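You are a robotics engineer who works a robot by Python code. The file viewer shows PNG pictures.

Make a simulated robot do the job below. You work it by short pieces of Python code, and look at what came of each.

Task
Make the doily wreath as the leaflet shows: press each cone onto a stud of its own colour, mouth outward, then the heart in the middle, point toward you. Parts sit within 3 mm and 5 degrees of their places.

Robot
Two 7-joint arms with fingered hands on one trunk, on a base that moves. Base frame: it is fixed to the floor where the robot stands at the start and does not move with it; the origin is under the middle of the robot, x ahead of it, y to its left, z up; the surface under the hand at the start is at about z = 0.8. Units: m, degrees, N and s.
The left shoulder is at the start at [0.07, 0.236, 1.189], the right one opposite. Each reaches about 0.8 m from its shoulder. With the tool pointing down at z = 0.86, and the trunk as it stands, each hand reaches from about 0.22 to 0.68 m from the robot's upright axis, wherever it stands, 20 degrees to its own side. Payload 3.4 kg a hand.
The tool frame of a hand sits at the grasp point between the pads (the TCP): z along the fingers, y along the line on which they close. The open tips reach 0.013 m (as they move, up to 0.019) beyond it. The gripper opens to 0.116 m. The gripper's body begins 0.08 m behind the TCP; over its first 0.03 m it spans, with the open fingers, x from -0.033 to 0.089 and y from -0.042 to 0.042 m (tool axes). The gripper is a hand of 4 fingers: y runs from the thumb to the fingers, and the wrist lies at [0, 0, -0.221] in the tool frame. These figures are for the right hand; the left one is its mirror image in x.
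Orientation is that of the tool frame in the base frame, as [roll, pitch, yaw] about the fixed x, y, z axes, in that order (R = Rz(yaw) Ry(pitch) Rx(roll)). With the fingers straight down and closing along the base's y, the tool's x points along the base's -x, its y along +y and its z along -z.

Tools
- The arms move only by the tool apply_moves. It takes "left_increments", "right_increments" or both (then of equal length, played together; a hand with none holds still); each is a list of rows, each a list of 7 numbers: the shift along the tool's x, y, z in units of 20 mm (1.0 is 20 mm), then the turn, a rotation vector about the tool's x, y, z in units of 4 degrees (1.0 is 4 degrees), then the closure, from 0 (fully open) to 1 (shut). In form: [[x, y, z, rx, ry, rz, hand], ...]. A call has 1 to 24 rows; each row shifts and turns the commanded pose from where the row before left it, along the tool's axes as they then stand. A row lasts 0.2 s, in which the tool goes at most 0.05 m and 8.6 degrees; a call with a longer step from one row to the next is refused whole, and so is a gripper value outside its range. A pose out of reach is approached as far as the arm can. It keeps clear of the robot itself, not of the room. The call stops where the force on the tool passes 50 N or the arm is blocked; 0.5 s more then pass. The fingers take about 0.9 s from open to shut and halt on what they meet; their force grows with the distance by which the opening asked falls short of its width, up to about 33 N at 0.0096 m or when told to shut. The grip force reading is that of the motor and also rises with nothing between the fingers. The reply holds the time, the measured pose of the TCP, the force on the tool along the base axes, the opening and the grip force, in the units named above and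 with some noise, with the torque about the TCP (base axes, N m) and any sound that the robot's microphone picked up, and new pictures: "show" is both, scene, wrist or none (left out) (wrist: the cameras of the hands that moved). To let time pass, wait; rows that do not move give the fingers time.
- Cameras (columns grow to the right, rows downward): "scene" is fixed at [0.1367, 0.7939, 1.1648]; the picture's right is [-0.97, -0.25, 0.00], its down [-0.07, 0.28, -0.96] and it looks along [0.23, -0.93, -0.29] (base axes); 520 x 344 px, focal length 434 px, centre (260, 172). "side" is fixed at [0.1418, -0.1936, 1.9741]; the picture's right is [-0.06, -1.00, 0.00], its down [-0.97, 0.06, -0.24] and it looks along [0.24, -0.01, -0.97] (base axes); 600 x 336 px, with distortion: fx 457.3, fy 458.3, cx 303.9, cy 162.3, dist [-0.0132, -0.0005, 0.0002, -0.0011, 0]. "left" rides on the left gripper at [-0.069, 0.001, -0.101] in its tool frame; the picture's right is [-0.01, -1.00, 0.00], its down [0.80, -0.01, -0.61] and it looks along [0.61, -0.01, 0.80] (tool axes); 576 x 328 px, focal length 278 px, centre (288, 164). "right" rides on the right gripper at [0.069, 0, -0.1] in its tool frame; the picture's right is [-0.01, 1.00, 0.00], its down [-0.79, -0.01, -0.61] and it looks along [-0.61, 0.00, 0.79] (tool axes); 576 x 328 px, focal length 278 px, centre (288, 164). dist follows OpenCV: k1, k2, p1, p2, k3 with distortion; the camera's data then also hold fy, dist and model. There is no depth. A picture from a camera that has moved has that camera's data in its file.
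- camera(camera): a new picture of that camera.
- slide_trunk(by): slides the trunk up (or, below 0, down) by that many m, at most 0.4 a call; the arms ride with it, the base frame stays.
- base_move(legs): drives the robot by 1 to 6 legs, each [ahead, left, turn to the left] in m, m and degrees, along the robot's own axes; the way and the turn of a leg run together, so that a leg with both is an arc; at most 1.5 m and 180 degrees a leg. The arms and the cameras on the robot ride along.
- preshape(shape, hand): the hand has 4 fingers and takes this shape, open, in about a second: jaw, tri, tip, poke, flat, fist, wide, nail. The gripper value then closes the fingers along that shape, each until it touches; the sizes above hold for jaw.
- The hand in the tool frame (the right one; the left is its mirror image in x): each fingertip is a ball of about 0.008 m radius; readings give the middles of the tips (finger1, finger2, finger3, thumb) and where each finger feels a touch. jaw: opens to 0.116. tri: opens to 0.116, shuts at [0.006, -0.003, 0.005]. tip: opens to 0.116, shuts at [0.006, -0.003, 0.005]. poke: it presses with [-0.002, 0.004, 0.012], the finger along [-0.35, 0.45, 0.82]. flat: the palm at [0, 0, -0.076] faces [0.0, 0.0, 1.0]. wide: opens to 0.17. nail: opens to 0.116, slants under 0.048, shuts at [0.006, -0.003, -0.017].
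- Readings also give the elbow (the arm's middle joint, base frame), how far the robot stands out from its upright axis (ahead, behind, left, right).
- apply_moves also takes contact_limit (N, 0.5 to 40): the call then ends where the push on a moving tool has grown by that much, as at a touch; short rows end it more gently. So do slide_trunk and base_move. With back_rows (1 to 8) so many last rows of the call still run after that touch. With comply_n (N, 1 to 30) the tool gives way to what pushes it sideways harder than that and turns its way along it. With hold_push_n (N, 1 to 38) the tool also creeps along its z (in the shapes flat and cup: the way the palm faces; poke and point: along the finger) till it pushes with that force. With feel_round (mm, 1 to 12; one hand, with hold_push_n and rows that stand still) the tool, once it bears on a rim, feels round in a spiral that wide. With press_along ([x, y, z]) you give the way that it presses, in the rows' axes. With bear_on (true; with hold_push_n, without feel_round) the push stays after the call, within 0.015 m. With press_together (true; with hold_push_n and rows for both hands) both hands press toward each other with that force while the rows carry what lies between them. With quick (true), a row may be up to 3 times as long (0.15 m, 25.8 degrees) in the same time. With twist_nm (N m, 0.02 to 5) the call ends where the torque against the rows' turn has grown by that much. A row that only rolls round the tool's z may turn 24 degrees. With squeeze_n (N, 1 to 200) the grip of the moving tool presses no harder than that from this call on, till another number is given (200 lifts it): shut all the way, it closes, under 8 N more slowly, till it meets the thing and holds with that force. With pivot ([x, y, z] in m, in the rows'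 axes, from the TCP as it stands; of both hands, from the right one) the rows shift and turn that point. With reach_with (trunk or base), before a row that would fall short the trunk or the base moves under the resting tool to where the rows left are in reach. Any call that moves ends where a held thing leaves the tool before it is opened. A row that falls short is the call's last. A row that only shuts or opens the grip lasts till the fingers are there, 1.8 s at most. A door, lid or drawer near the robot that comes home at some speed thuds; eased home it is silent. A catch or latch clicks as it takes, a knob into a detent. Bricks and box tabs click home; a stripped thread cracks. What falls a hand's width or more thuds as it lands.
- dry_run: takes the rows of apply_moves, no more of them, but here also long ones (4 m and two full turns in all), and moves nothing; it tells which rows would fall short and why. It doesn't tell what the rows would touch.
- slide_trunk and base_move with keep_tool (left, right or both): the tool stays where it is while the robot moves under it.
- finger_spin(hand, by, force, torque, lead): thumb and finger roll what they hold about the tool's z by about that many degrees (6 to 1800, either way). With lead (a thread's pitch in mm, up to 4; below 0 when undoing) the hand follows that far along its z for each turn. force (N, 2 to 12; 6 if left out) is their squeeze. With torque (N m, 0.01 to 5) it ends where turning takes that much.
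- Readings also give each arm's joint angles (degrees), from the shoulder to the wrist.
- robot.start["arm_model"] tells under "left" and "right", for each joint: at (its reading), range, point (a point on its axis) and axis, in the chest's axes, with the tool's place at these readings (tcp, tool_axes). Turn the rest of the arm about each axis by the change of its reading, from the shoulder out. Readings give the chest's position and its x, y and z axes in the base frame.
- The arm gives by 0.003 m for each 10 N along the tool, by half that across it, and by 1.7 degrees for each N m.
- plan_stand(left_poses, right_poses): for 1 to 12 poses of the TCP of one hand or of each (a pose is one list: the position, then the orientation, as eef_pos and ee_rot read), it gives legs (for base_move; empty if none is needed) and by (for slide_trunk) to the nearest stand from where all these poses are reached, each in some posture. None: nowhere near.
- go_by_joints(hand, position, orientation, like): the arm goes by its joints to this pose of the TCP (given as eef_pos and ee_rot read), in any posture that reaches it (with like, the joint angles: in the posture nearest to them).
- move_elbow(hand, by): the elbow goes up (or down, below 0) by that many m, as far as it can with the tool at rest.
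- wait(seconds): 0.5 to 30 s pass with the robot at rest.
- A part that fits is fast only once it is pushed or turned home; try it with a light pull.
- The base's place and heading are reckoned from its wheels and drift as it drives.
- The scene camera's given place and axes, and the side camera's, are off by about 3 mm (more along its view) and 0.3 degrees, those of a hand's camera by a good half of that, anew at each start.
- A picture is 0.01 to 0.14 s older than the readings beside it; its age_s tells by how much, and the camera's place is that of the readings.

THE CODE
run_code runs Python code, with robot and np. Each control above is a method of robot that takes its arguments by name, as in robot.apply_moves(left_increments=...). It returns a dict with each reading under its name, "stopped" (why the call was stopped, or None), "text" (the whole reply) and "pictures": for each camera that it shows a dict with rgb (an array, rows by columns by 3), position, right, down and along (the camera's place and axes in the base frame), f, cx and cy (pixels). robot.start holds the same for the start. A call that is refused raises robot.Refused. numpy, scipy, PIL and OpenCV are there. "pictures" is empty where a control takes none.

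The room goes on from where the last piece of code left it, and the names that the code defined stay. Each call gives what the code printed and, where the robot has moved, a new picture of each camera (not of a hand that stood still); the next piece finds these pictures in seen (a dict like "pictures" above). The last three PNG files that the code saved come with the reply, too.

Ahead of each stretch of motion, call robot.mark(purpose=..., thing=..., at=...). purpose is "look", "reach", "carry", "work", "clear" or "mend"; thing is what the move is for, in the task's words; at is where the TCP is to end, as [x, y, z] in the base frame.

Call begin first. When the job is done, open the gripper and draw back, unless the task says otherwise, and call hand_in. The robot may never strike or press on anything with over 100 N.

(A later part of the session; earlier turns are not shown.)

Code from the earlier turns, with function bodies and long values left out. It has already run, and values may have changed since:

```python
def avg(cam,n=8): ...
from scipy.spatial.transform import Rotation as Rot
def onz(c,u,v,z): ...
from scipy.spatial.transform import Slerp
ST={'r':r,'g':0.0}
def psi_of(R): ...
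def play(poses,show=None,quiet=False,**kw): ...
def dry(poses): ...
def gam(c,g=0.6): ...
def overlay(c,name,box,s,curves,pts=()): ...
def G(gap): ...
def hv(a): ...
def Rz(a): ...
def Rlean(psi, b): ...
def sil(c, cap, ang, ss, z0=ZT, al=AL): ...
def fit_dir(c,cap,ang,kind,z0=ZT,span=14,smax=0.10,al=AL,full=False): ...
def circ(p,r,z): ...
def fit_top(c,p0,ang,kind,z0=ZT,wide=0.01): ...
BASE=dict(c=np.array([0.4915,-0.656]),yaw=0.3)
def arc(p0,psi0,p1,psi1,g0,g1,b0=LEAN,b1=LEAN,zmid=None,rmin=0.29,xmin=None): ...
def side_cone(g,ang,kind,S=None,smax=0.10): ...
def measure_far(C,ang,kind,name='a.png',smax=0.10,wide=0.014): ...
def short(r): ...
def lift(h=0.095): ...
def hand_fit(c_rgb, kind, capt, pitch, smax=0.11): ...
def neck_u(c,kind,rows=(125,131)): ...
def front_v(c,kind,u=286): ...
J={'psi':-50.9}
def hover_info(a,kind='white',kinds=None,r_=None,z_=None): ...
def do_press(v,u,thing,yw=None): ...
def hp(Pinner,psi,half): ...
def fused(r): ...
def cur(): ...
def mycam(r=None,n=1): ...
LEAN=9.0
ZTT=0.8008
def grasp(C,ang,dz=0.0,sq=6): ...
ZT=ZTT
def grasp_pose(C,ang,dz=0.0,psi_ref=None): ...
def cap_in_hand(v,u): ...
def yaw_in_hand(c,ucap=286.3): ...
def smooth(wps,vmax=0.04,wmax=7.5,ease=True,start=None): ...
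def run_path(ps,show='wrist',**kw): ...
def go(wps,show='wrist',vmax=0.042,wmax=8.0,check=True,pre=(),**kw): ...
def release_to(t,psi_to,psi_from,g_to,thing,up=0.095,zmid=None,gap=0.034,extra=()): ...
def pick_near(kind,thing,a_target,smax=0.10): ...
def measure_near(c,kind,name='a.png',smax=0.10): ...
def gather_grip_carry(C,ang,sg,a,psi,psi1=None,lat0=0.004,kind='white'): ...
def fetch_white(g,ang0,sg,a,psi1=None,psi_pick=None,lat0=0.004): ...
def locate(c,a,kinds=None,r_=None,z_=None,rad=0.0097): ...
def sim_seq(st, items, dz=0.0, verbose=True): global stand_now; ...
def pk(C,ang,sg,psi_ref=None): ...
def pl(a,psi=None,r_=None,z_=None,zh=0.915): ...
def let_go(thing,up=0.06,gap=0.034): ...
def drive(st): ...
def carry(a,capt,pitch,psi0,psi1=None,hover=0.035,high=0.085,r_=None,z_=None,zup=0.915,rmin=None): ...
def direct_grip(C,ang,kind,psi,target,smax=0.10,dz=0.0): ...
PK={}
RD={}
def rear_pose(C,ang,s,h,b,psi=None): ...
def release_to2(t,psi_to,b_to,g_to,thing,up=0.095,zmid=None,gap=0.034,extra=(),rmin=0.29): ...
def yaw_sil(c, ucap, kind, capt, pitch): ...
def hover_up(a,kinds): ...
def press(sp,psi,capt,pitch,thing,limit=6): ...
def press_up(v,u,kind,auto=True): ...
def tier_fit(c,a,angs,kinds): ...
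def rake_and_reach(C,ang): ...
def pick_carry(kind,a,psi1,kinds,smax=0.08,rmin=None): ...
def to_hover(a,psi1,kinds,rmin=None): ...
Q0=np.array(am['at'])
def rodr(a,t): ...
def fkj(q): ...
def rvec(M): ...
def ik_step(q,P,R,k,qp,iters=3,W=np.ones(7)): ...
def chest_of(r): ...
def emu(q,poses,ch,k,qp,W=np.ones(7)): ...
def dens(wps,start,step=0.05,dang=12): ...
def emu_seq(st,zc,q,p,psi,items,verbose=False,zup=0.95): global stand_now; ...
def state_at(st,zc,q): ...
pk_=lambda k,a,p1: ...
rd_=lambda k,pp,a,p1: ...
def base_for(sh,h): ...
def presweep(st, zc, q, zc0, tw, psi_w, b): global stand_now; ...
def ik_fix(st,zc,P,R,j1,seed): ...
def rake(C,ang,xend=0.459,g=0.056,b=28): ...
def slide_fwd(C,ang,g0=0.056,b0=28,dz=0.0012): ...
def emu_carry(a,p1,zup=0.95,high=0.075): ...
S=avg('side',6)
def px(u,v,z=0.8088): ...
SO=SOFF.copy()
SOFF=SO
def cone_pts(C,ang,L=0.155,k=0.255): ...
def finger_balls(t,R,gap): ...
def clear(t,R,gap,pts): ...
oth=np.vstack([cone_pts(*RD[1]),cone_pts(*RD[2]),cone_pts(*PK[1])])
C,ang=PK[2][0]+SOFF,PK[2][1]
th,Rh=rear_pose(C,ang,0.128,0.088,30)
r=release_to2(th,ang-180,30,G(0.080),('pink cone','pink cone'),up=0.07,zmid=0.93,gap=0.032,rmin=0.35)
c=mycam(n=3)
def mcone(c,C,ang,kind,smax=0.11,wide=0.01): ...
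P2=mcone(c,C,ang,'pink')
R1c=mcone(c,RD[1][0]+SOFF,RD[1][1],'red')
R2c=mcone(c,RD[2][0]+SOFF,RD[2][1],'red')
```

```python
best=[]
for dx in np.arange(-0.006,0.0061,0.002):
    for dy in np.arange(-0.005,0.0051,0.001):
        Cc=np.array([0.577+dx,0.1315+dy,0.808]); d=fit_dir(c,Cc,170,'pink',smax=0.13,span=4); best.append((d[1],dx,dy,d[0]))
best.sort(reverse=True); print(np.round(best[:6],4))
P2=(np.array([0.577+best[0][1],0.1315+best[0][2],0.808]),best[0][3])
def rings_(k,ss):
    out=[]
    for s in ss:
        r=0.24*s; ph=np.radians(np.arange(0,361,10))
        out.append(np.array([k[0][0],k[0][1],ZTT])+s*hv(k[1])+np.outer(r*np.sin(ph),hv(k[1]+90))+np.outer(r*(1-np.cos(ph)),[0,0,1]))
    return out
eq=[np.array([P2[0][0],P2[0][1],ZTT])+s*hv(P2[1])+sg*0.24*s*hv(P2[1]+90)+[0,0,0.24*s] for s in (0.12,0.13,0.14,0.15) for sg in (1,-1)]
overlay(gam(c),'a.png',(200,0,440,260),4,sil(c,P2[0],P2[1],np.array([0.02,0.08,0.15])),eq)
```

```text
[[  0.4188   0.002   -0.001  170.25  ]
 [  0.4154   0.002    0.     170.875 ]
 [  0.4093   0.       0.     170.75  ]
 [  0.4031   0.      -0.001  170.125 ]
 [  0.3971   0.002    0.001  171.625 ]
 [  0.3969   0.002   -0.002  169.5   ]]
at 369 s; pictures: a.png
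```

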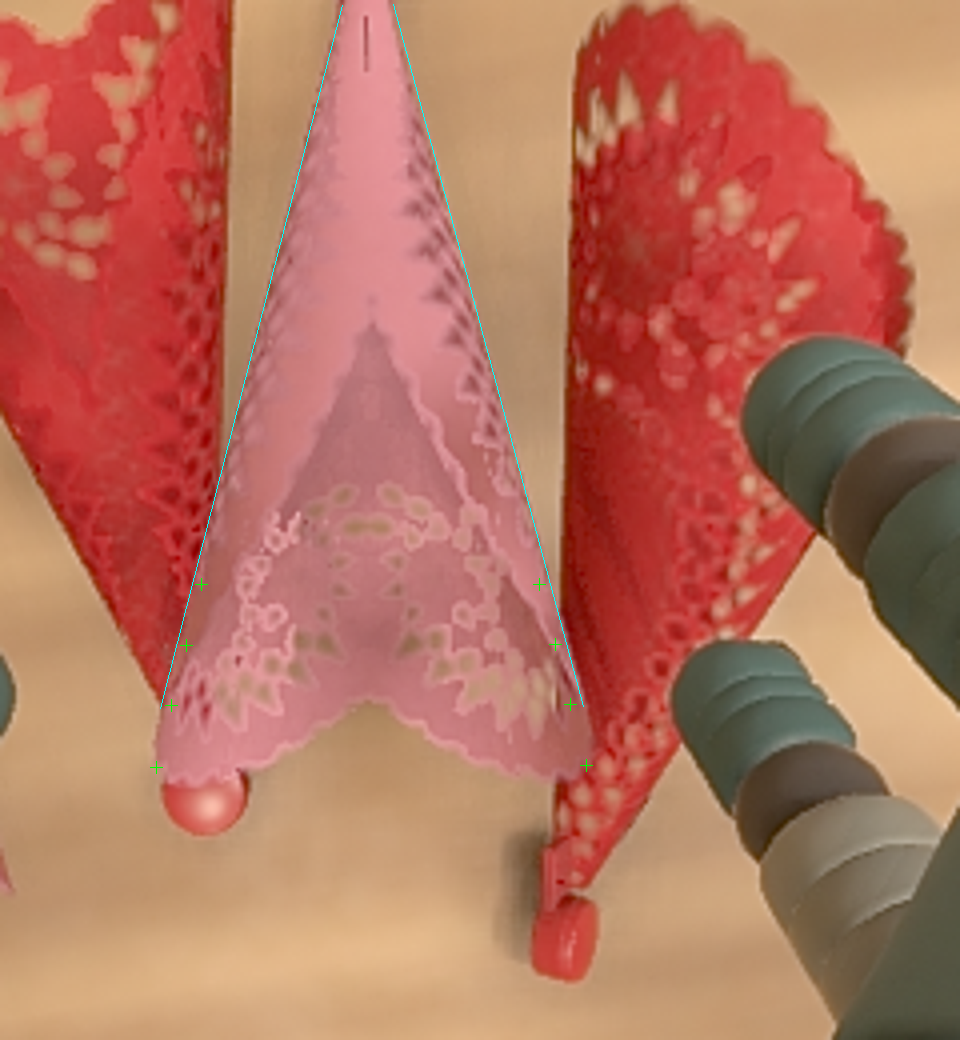

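```python
def cone_pts_side(C,ang):
    P=cone_pts(C,ang,k=0.25); s=(P-np.array([C[0],C[1],0]))@hv(ang); P=P.copy(); P[:,2]+=0.008*np.clip(1-s/0.15,0,1); return P
R2m=(np.array([0.3845,0.1275,0.808]),-21.5)
overlay(gam(c),'a.png',(200,0,440,260),4,[],cone_pts_side(*R2m)[::37])
oth=np.vstack([cone_pts(*R1c),cone_pts_side(*R2m)])
for b in (30,36):
  for s_,h_ in ((0.132,0.038),(0.135,0.039),(0.138,0.039),(0.138,0.041)):
    t,R=rear_pose(P2[0],P2[1],s_,h_,b); w=2*0.25*s_
    print(b,s_,h_,'open',clear(t+hv(P2[1]-90)*0.002,R,w+0.012,oth),'shut',clear(t,R,w,oth))
```

```text
30 0.132 0.038 open [13.4  0.6 12.9 -4.6] shut [13.7  2.2 11.7 -3.6]
30 0.135 0.039 open [15.7  2.3 15.5 -2.7] shut [15.8  3.5 13.9 -1.7]
30 0.138 0.039 open [17.2  3.1 17.1 -1.8] shut [17.1  4.3 15.5 -1.1]
30 0.138 0.041 open [18.9  4.9 18.8 -0. ] shut [18.9  6.1 17.2  0.6]
36 0.132 0.038 open [17.3  4.4 12.9 -4.6] shut [17.6  5.7 11.7 -3.6]
36 0.135 0.039 open [19.7  5.9 15.5 -2.7] shut [19.7  7.2 13.9 -1.7]
36 0.138 0.039 open [21.1  6.8 17.1 -1.8] shut [21.   8.  15.5 -1.1]
36 0.138 0.041 open [22.9  8.6 18.8 -0. ] shut [22.8  9.9 17.2  0.6]
at 369 s; pictures: a.png
```

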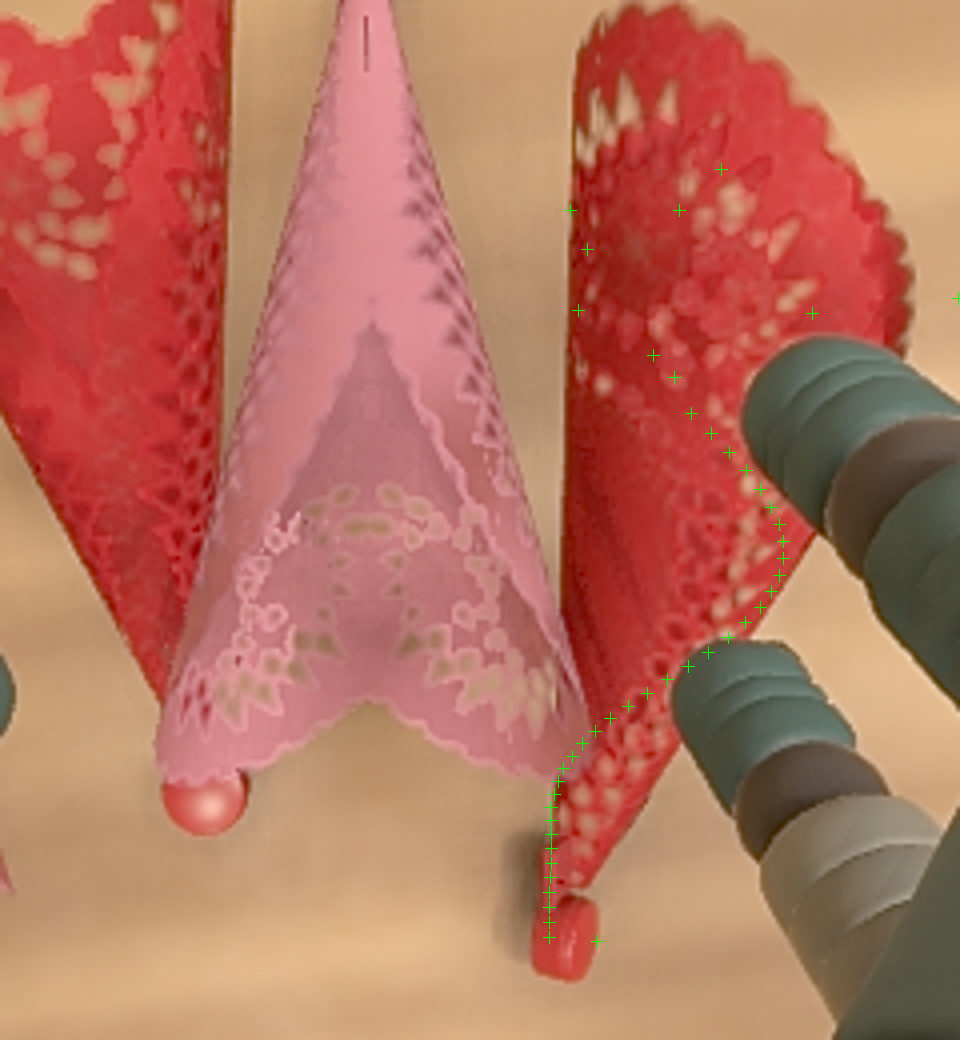

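```python
def mouth_pose(C,ang,s,h,b,roll=0,lat=0):
    psi=J['psi']+(((ang-180)-J['psi']+180)%360-180)
    R=Rot.from_rotvec(hv(ang)*np.radians(roll)).as_matrix()@Rlean(psi,b); P=np.array([C[0],C[1],ZTT+h])+hv(ang)*s+hv(ang-90)*lat
    return P-R@np.array([0.019,0.0005,0.005]),R
s_=0.136; w=0.068; C,ang=P2
print(clear(*mouth_pose(C,ang,s_,0.037,32,8,0.001),w+0.012,oth),clear(*mouth_pose(C,ang,s_,0.037,32,8),w,oth))
ps=[(*mouth_pose(C,ang,0.130,0.072,31,3,0.001),G(0.080)),(*mouth_pose(C,ang,0.133,0.054,32,7,0.001),G(0.080)),(*mouth_pose(C,ang,0.135,0.042,32,8,0.001),G(0.080)),(*mouth_pose(C,ang,s_,0.037,32,8,0.001),G(0.080))]
ps+=[(*mouth_pose(C,ang,s_,0.037,32,8),G(0.070)),(*mouth_pose(C,ang,s_,0.037,32,8),G(0.060)),(*mouth_pose(C,ang,s_,0.037,32,8),G(0.060))]
t=dry(ps); assert 'every row' in t,t
robot.mark(purpose='reach',thing='pink cone',at=list(map(float,ps[-1][0])))
r=play(ps,squeeze_n=4,show='wrist',quiet=True); short(r); print(r['left_fingertips'])
```

```text
[10.1  8.6  8.6  1.7] [10.3  9.5  7.7  1.9]
t 371.8 None [0.4581 0.1517 0.8513] psi -5.0 F [0.1, -0.1, 0.4] gap 0.0613 grip 0.0 touch [None, [0.0204, 0.0344, 0.0036], [0.0211, -0.0368, 0.0044], None] []
[[-0.0192, 0.038, 0.0047], [0.0198, 0.0402, 0.0035], [0.0198, -0.042, 0.0051], [-0.0191, -0.0384, 0.0046]]
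at 372 s; pictures: scene, left, side
```

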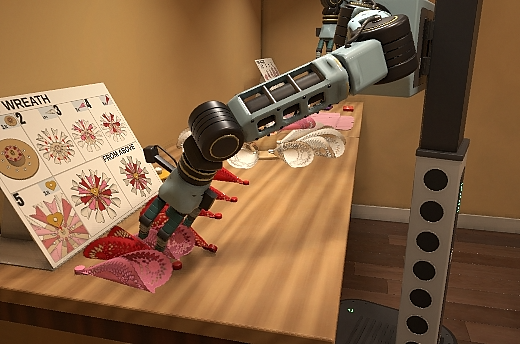

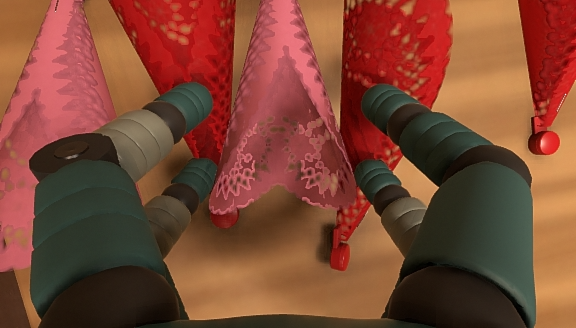

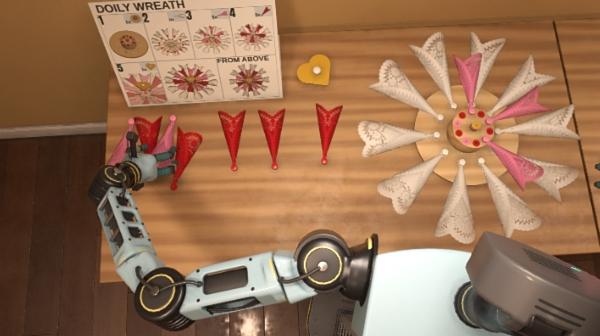

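```python
Ct=np.array([0.381,0.179,0.808]); at=174.0; g=G(0.056)
u=hv(ang)
def mp(Cc,a,h,b): return (*mouth_pose(Cc,a,s_,h,b,8),g)
robot.mark(purpose='carry',thing='pink cone',at=list(map(float,mp(Ct,at,0.037,24)[0])))
pre=[mp(C,ang,0.040,32),mp(C+u*0.002,ang,0.048,32)]
wps=[mp(C+u*0.02,ang,0.058,31),mp(C+u*0.09,ang,0.058,28),mp(C+u*0.15+[0,0.003,0],171.5,0.056,26),mp(Ct,at,0.046,24),mp(Ct,at,0.0375,24)]
r=go(wps,pre=pre,vmax=0.028); print(r['left_joint angles'])
```

```text
11 rows t 374.7 None [0.2609 0.1928 0.8518] psi -2.3 F [0.7, 0.4, -0.3] gap 0.0581 grip 0.1 touch [None, [0.0191, 0.0357, 0.0045], [0.0203, -0.0341, 0.0039], None] []
[93.1, 143.4, -114.3, 78.1, -60.4, 63.0, -156.4]
at 375 s; pictures: scene, left, side
```

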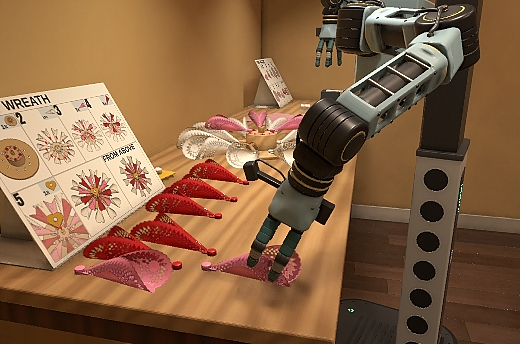

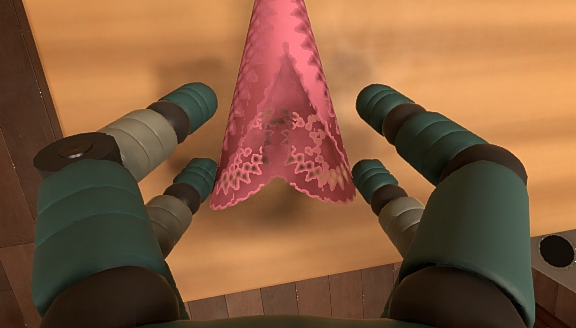

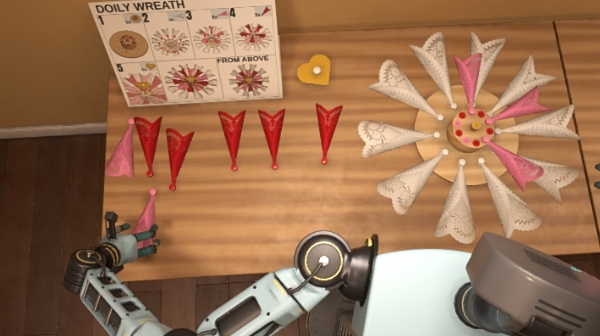

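```python
S=avg('side',5)
Cs,as_=side_cone(px(153,191),174,'pink',S,smax=0.07)
RD[2]=side_cone(px(173,187),-8,'red',S,smax=0.11); RD[2]=(RD[2][0]-SOFF,RD[2][1])
p,R=cur(); Pr=p+R@np.array([0.019,0.0005,0.005]); Cs=Cs+[-0.001,-0.001,0]
a2=np.degrees(np.arctan2(*(Pr-Cs)[[1,0]])); print(Cs,as_,a2,np.linalg.norm((Pr-Cs)[:2]))
oth=np.vstack([cone_pts(*R1c),cone_pts(RD[2][0]+SOFF,RD[2][1])])
print([clear(*rear_pose(Cs,a2,s,h_,b_),g_,oth).min() for s,h_,b_,g_ in ((0.06,0.0175,14,0.062),(0.046,0.014,10.5,0.052),(0.038,0.011,9,0.044))])
def slide_long(C,ang,b0=24,roll=8,dz=0.0012):
    P=lambda s,h,b,rl,g:(*mouth_pose(C,ang,s,h,b,rl),G(g))
    p,R=cur()
    ps=[(p,R,G(0.078)),P(0.126,0.034,b0-1.5,roll*0.8,0.078),P(0.104,0.029,b0-5,roll*0.5,0.078),P(0.080,0.023,b0-9,roll*0.2,0.072),P(0.059,0.017,12,0,0.062),P(0.045,0.0135,10,0,0.051),P(0.039,0.011+dz,LEAN,0,0.044)]
    robot.mark(purpose='reach',thing='pink cone',at=list(map(float,ps[-1][0])))
    t=dry(ps); assert 'every row' in t,t
    r=play(ps,quiet=True,show='wrist'); short(r); J['psi']=J['psi']+(((ang-180)-J['psi']+180)%360-180); return r
slide_long(Cs,a2)
c=mycam(n=2); C4,ang4,fr=measure_near(c,'pink',smax=0.08); print(ST['r']['left_joint angles'])
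```

```text
side {'p': array([0.3788, 0.1839, 0.808 ]), 'frac': 1.0} (np.float64(172.75), 0.5)
side {'p': array([0.3862, 0.1327, 0.808 ]), 'frac': 0.9857142857142858} (np.float64(-9.75), 0.5)
[0.3768 0.1809 0.808 ] 172.75 174.66990373690237 0.13187322792518977
[np.float64(26.4), np.float64(13.8), np.float64(9.1)]
t 377.9 None [0.3571 0.1821 0.8205] psi -5.2 F [-0.2, 0.1, 1.2] gap 0.0429 grip 0.0 touch [None, None, None, None] []
cap [0.3771 0.1794 0.8088] frac 1.00 dir (np.float64(173.8), 0.46880056901016975) in tool [-0.0181 -0.0009  0.0149] psi -5.199999999999989
[81.5, 122.6, -116.0, 83.0, -73.6, 50.6, -128.0]
at 378 s; pictures: scene, left, side, a.png
```

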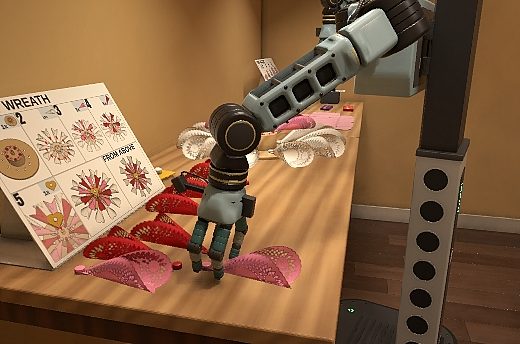

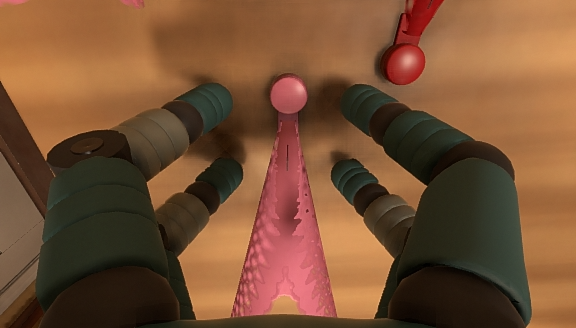

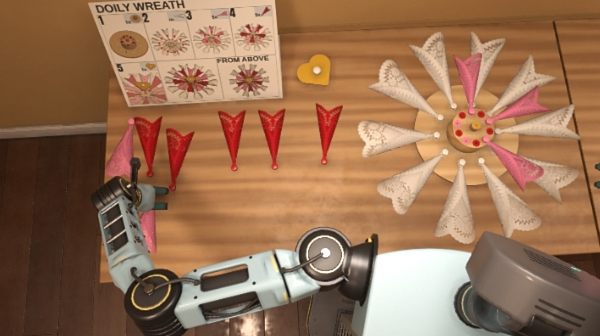

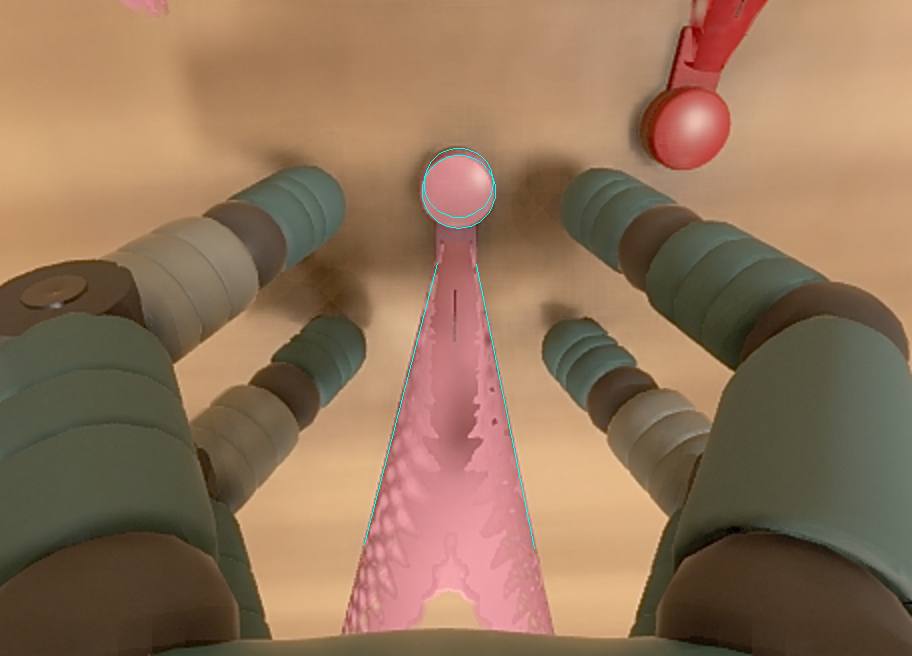

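```python
e=emu_carry(144,-36); assert e<0.002
pick_carry('pink',144,-36,['red','pink','red'])
```

```text
emu 0.0 [  69.    7.  -84.   88. -118.   88.  -32.] minJ1 64.0
cap [0.3771 0.1794 0.8088] frac 1.00 dir (np.float64(173.8), 0.4700152531649462) in tool [-0.0181 -0.0009  0.0149] psi -5.199999999999989
adjust [-0.0302 -1.0532  0.9717] -1.0
t 381.0 None [0.3562 0.1809 0.8202] psi -6.4 F [0.2, 0.1, 0.4] gap 0.003 grip 6.2 touch [None, [0.0205, 0.0101, 0.0039], [0.0195, -0.0112, 0.0041], None] []
  fused [0.3562 0.1809 0.8206] aim [0.3572 0.181  0.8197]
t 381.7 stopped in row 2 (left hand): the held thing left the tool; the commanded pose is now the measured one [0.3559 0.181  0.8201] psi -6.4 F [0.0, -0.1, 1.1] gap 0.0027 grip 6.5 touch [None, [0.0191, 0.01, 0.003], [0.0194, -0.0109, 0.004], None] []
29 rows t 389.4 None [ 0.4438 -0.6185  0.9172] psi -36.9 F [0.6, -0.2, 0.6] gap 0.0027 grip 5.5 touch [None, [0.02, 0.0102, 0.0044], [0.0201, -0.0102, 0.0044], None] []
[73.4, 7.5, -82.3, 91.5, -113.1, 91.8, -30.7]
   ring 108 (array([ 0.4784, -0.6145,  0.8608]), 1.0, 0.18)
   ring 144 (array([ 0.4573, -0.6303,  0.8608]), 0.65, 0.1)
   ring 180 (array([ 0.4493, -0.6555,  0.8608]), 0.71, 0.24)
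   pattern [ 0.4922 -0.6551  0.629 ] [-0.07 -0.03  0.05 -0.06  0.01  0.09]
every row is in reach
at 389 s; pictures: scene, left, side, c.png, a.png
```

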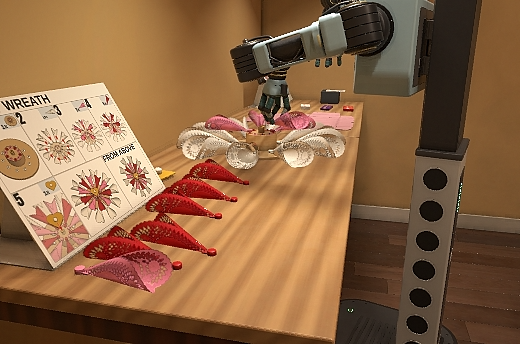

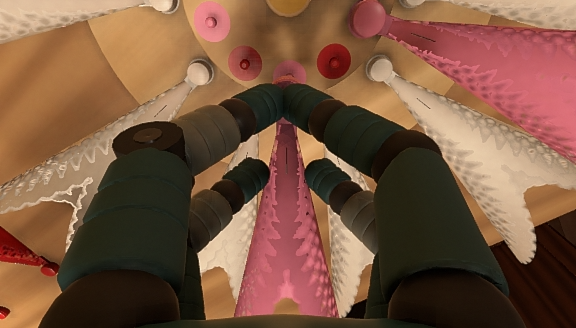

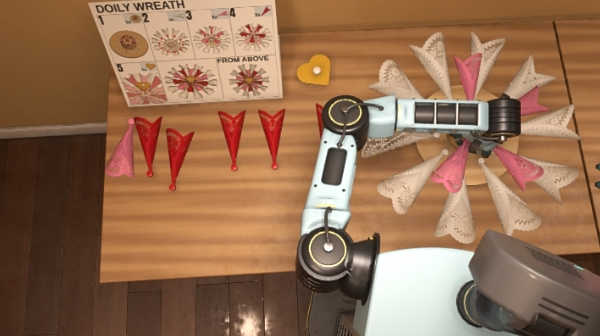

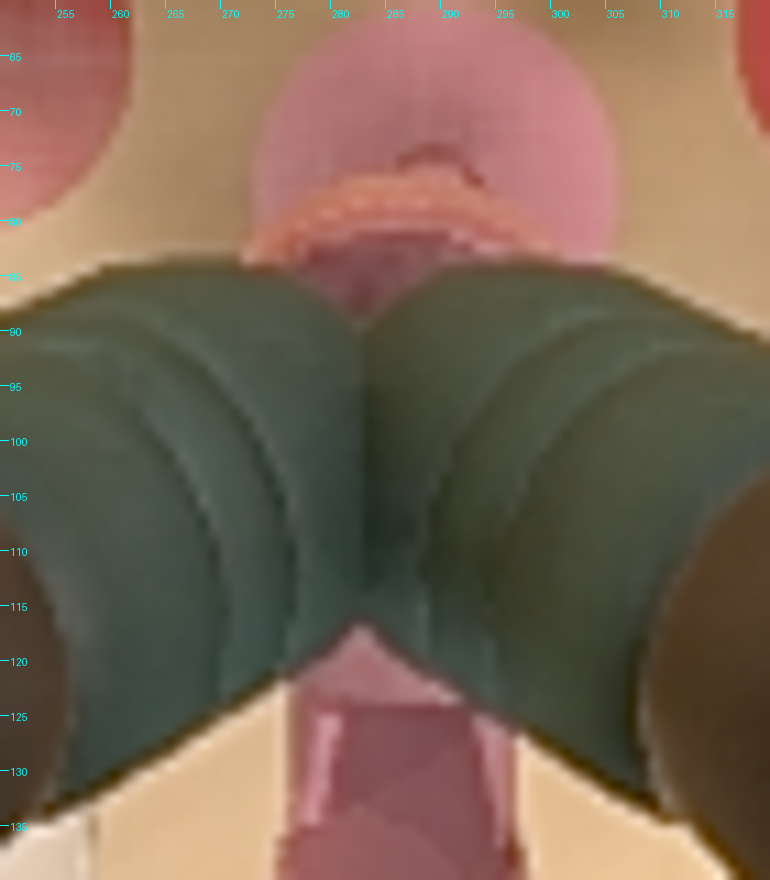

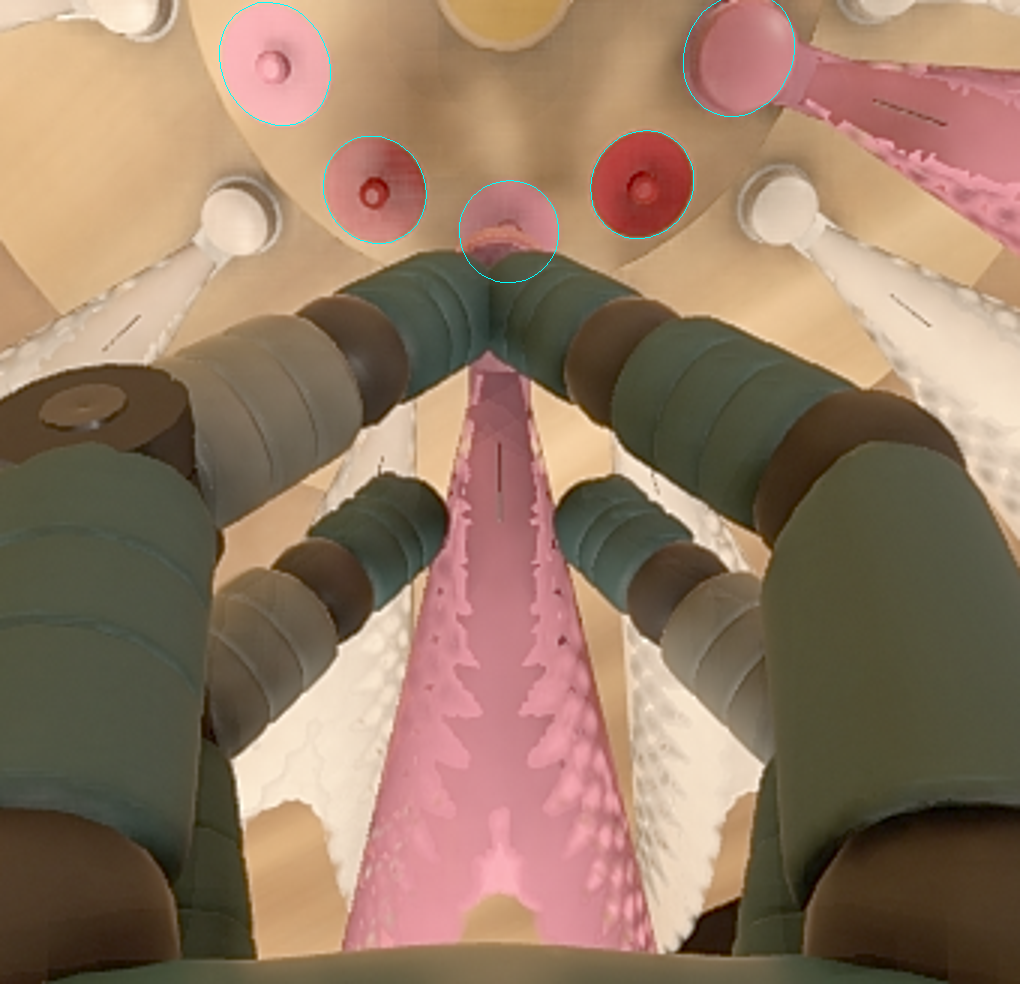

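```python
BASE['c']=0.5*(BASE['c']+np.array(J['x'][:2])); BASE['yaw']=0.7
ok=press_up(75.5,286.3,'pink'); print(ok)
S=avg('side',5)
P1=side_cone(PK[1][0],173.4,'pink',S,smax=0.11); P1=(P1[0]+[-0.001,-0.001,0],P1[1])
R1s=side_cone(RD[1][0],1.4,'red',S,smax=0.11)
print('table edge',onz(S,104.3,180,ZT),onz(S,101.5,240,ZT))
oth=cone_pts(*R1c)
print([clear(*rear_pose(P1[0],P1[1],s,h,28),0.0545,oth) for s,h in ((0.094,0.046),(0.103,0.034),(0.11,0.03),(0.125,0.027))])
Ct=np.array([0.455,0.250,0.808]); at=179
print([clear(*rear_pose(Ct,at,s,h_,b_),g_,oth).min() for s,h_,b_,g_ in ((0.06,0.0175,14,0.056),(0.046,0.014,10.5,0.049),(0.038,0.011,9,0.042))])
r=ST['r']; st=tuple(r['robot x, y, heading']); ch=(np.array([st[0],st[1],r['chest position'][2]]),Rz(st[2])); q=np.array(r['left_joint angles']); p,R=cur()
th,Rh=rear_pose(*P1,0.085,0.08,28); up=p+[0,0,0.07]
w=[(up,R)]+arc(up,J['psi'],th,P1[1]-180,0,0,b0=8,b1=28,zmid=0.93,rmin=0.35)+[rear_pose(*P1,0.11,0.03,28),rear_pose(Ct,at,0.106,0.027,28),rear_pose(Ct,at,0.038,0.011,9)]
o=emu(q,dens(w,(p,R)),ch,0,Q0); Q=np.array([x[0] for x in o]); print(max(x[1] for x in o).round(4),Q.min(0).round(),Q.max(0).round(),Q[-1].round())
```

```text
capt [-0.0159  0.0006  0.0221] 7.7 yaw 0.5999999999995111 0.39403830387360483
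t 392.6 stopped in row 12 (left hand): the force on the tool changed by as much as was asked; the commanded pose now lies on the row's line, as far along as the tool got [ 0.4428 -0.6196  0.8822] psi -36.1 F [-0.4, -0.1, 3.1] gap 0.0031 grip 5.4 touch [None, [0.0201, 0.0118, 0.0042], [0.0202, -0.011, 0.004], None] ['heard: snap']
   cap-stud mm [1.1201 0.076  2.2336]
True
side {'p': array([0.5761, 0.2458, 0.808 ]), 'frac': 0.8714285714285714} (np.float64(173.4), 0.4999999802736475)
side {'p': array([0.4264, 0.192 , 0.808 ]), 'frac': 1.0} (np.float64(0.40000000000000036), 0.5)
table edge [0.419  0.3142 0.8008] [0.2633 0.3143 0.8008]
[array([66. , 16.1, 75.4, 19.5]), array([66.6, 11.7, 76.9, 16.6]), array([68.6, 12.3, 79.2, 17.8]), array([74.1, 17.5, 84.7, 23.2])]
[np.float64(17.5), np.float64(15.7), np.float64(13.3)]
0.0001 [  62.    6. -134.   39. -113.   43. -169.] [ 84. 120. -74. 130. -12.  95. -29.] [  65.   93. -117.   42.  -37.   54. -145.]
at 393 s; pictures: scene, left, side
```

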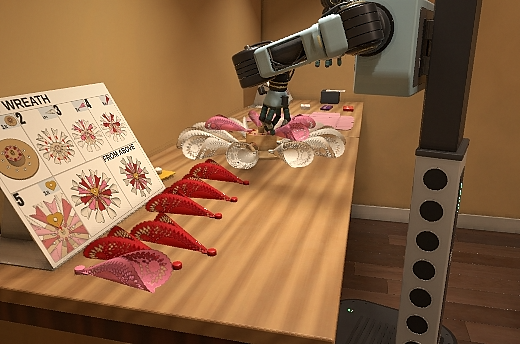

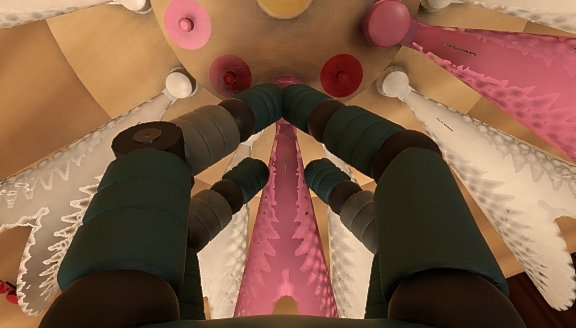

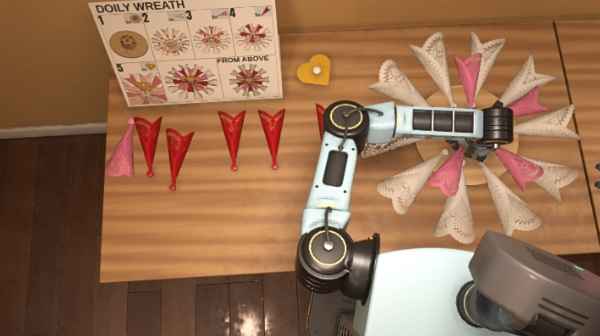

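```python
th,Rh=rear_pose(*P1,0.085,0.078,24)
r=release_to2(th,P1[1]-180,24,G(0.056),('pink cone','pink cone'),up=0.07,zmid=0.93,gap=0.032,rmin=0.35)
print(r['left_joint angles'])
C2,ang2,fr,sc=measure_far(P1[0],P1[1],'pink',smax=0.11)
print([clear(*rear_pose(C2,ang2,s,h,24),0.0545,oth) for s,h in ((0.094,0.046),(0.103,0.034),(0.11,0.03),(0.125,0.027))])
```

```text
26 rows t 402.3 None [0.5067 0.2494 0.8865] psi -6.3 F [-0.1, -0.2, -0.9] gap 0.0546 grip 0.1 touch [None, None, None, None] []
[73.1, 94.5, -109.7, 38.1, -35.7, 57.5, -154.8]
hand {'p': array([0.5717, 0.2424, 0.808 ]), 'frac': 1.0} (np.float64(174.525), 0.46300143902664714) shift [-2.4 -0.4  0. ]
[array([64.5, 13.7, 74.5, 18.8]), array([65.1,  9.1, 75.6, 15.4]), array([66.9,  9.8, 77.7, 16.5]), array([72.2, 14.8, 83. , 21.6])]
at 402 s; pictures: scene, left, side, a.png
```

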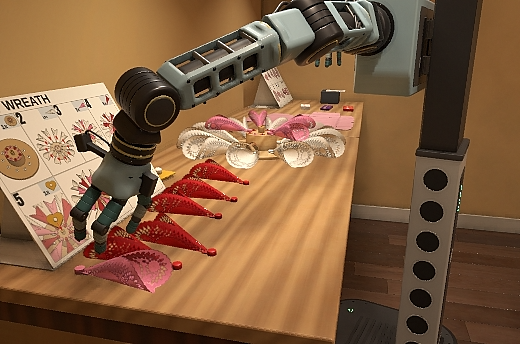

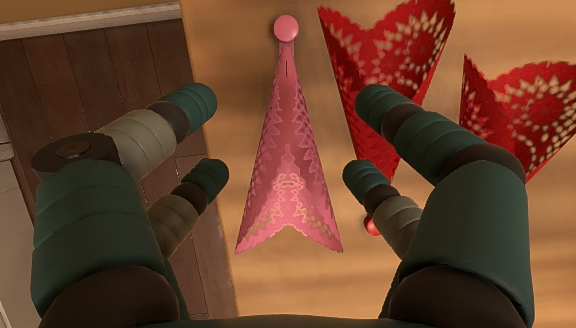

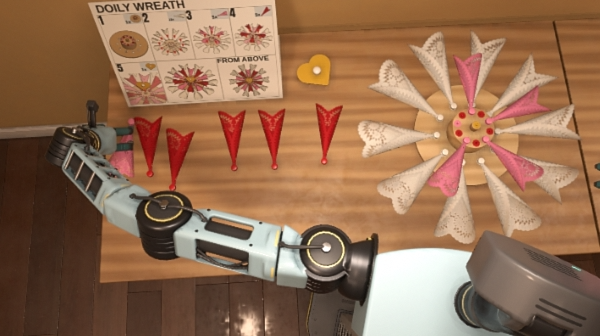

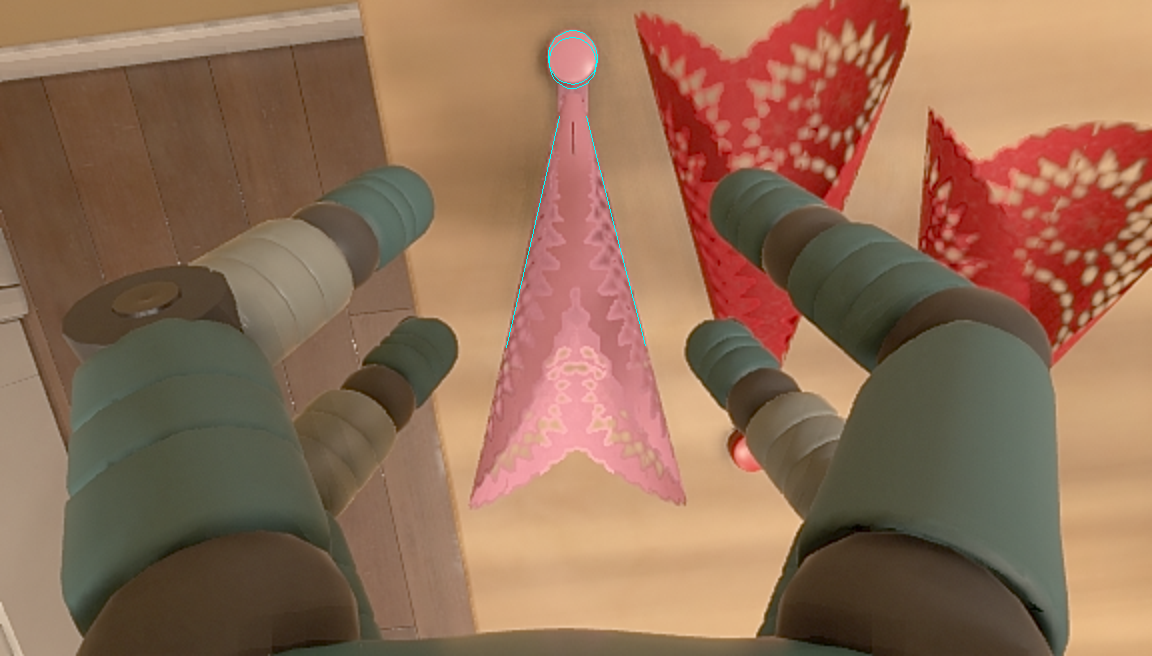

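```python
b=24; g=G(0.056); Ct=np.array([0.452,0.2485,0.808]); at=178.0
P=lambda Cc,a,s,h:(*rear_pose(Cc,a,s,h,b,a-180),g)
ps=[P(C2,ang2,0.088,0.062),P(C2,ang2,0.094,0.044),P(C2,ang2,0.103,0.032),P(C2,ang2,0.109,0.028)]
A=ps[-1]; B=P(Ct,at,0.1065,0.027); sl=Slerp([0,1],Rot.from_matrix([A[1],B[1]]))
ps2=[(A[0]+(B[0]-A[0])*x,sl(x).as_matrix(),g) for x in (0.07,0.2,0.39,0.59,0.78,0.92,1.0)]
t=dry(ps+ps2+[(*rear_pose(Ct,at,0.038,0.011,9,at-180),g)]); assert 'every row' in t,t
robot.mark(purpose='reach',thing='pink cone',at=list(map(float,A[0]))); r=play(ps,quiet=True); short(r)
robot.mark(purpose='work',thing='pink cone',at=list(map(float,B[0]))); r=play(ps2,quiet=True,show='wrist'); short(r); J['psi']=at-180
p,R=cur(); Pr=p+R@np.array([0.019,0.0005,0.005]); a_=psi_of(R)+180
d=fit_dir(mycam(n=2),Pr-hv(a_)*0.1065,a_,'pink',smax=0.11); print(a_,d)
a_=0.5*(a_+at); Ce=Pr-hv(a_)*0.1065; print(Ce)
slide_fwd(Ce,a_,b0=24)
c=mycam(n=2); C4,ang4,fr=measure_near(c,'pink',smax=0.08); print(ST['r']['left_joint angles'])
```

```text
t 403.6 None [0.4775 0.2529 0.8413] psi -5.6 F [-0.6, 0.4, 0.1] gap 0.0546 grip 0.1 touch [None, None, None, None] []
t 405.4 None [0.3595 0.2506 0.8409] psi -2.5 F [0.4, 0.5, 0.9] gap 0.0551 grip 0.1 touch [None, None, None, None] []
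177.5 (np.float64(177.125), 0.4434005423939147)
[0.4507 0.2476 0.8288]
t 407.1 None [0.4301 0.2481 0.8192] psi -1.8 F [-0.2, 0.5, 0.4] gap 0.0402 grip 0.1 touch [None, None, None, None] []
cap [0.45   0.2487 0.8088] frac 1.00 dir (np.float64(177.95), 0.4731340230040827) in tool [-0.0179  0.0012  0.0145] psi -1.800000000000022
[57.3, 95.1, -109.4, 44.9, -37.7, 53.5, -145.6]
at 407 s; pictures: scene, left, side, a.png
```

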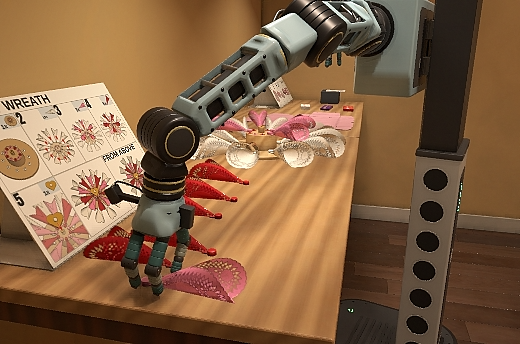

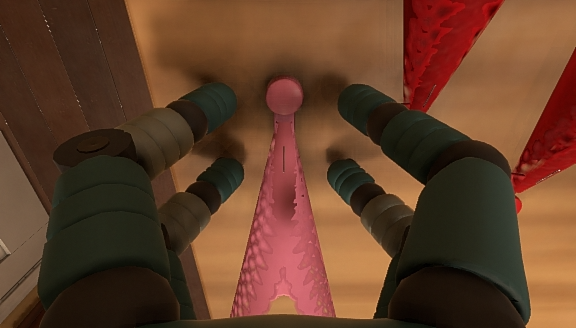

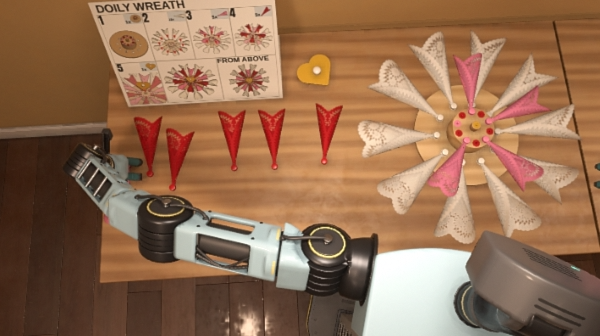

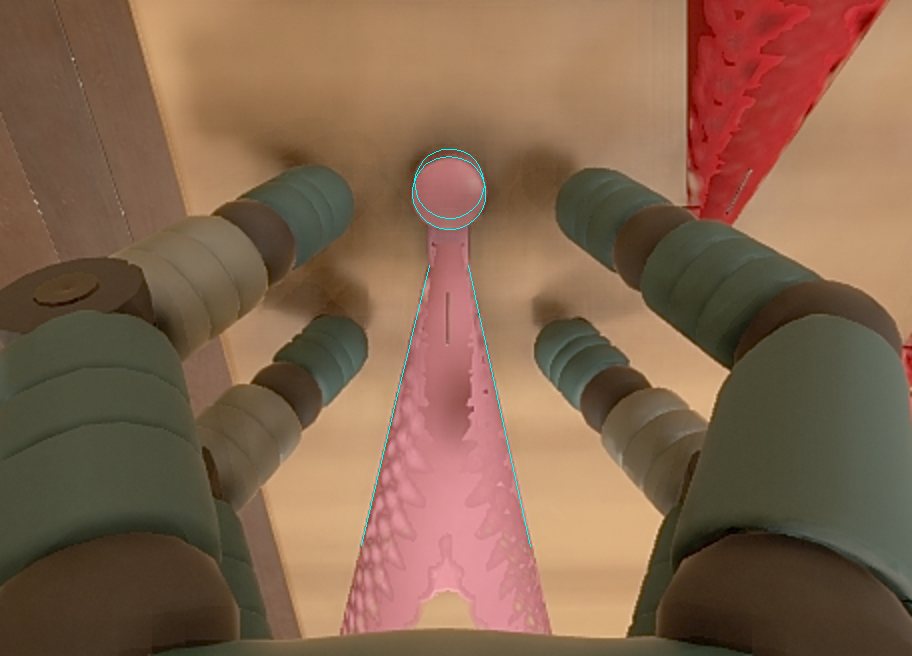

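```python
e=emu_carry(72,-108); assert e<0.002
pick_carry('pink',72,-108,['red','pink','red'])
```

```text
emu 0.0 [  67.   10.  -75.   74. -111.   87. -123.] minJ1 55.0
cap [0.45   0.2487 0.8088] frac 1.00 dir (np.float64(177.95), 0.47276676089419334) in tool [-0.0179  0.0012  0.0145] psi -1.800000000000022
adjust [0.2399 0.7942 0.76  ] -0.25
t 409.8 None [0.4313 0.2483 0.8183] psi -1.9 F [0.3, -0.5, 0.2] gap 0.0058 grip 4.1 touch [None, [0.0199, 0.0102, 0.004], [0.02, -0.0111, 0.0047], None] []
  fused [0.4313 0.2483 0.8196] aim [0.43   0.2489 0.8197]
30 rows t 418.1 None [ 0.5059 -0.5952  0.9155] psi -109.3 F [-0.6, 0.1, -0.1] gap 0.005 grip 2.9 touch [None, [0.0206, 0.0106, 0.0039], [0.0201, -0.0107, 0.0032], None] []
[70.3, 11.4, -74.1, 79.8, -107.7, 90.7, -120.2]
   ring 36 (array([ 0.5257, -0.6284,  0.8608]), 0.6, 0.2)
   ring 72 (array([ 0.5043, -0.6131,  0.8608]), 0.61, 0.11)
   ring 108 (array([ 0.478 , -0.6135,  0.8608]), 1.0, 0.16)
   pattern [ 0.4915 -0.6541  0.7099] [-0.24  0.08 -0.   -0.01  0.24 -0.07]
every row is in reach
at 418 s; pictures: scene, left, side, c.png, a.png
```

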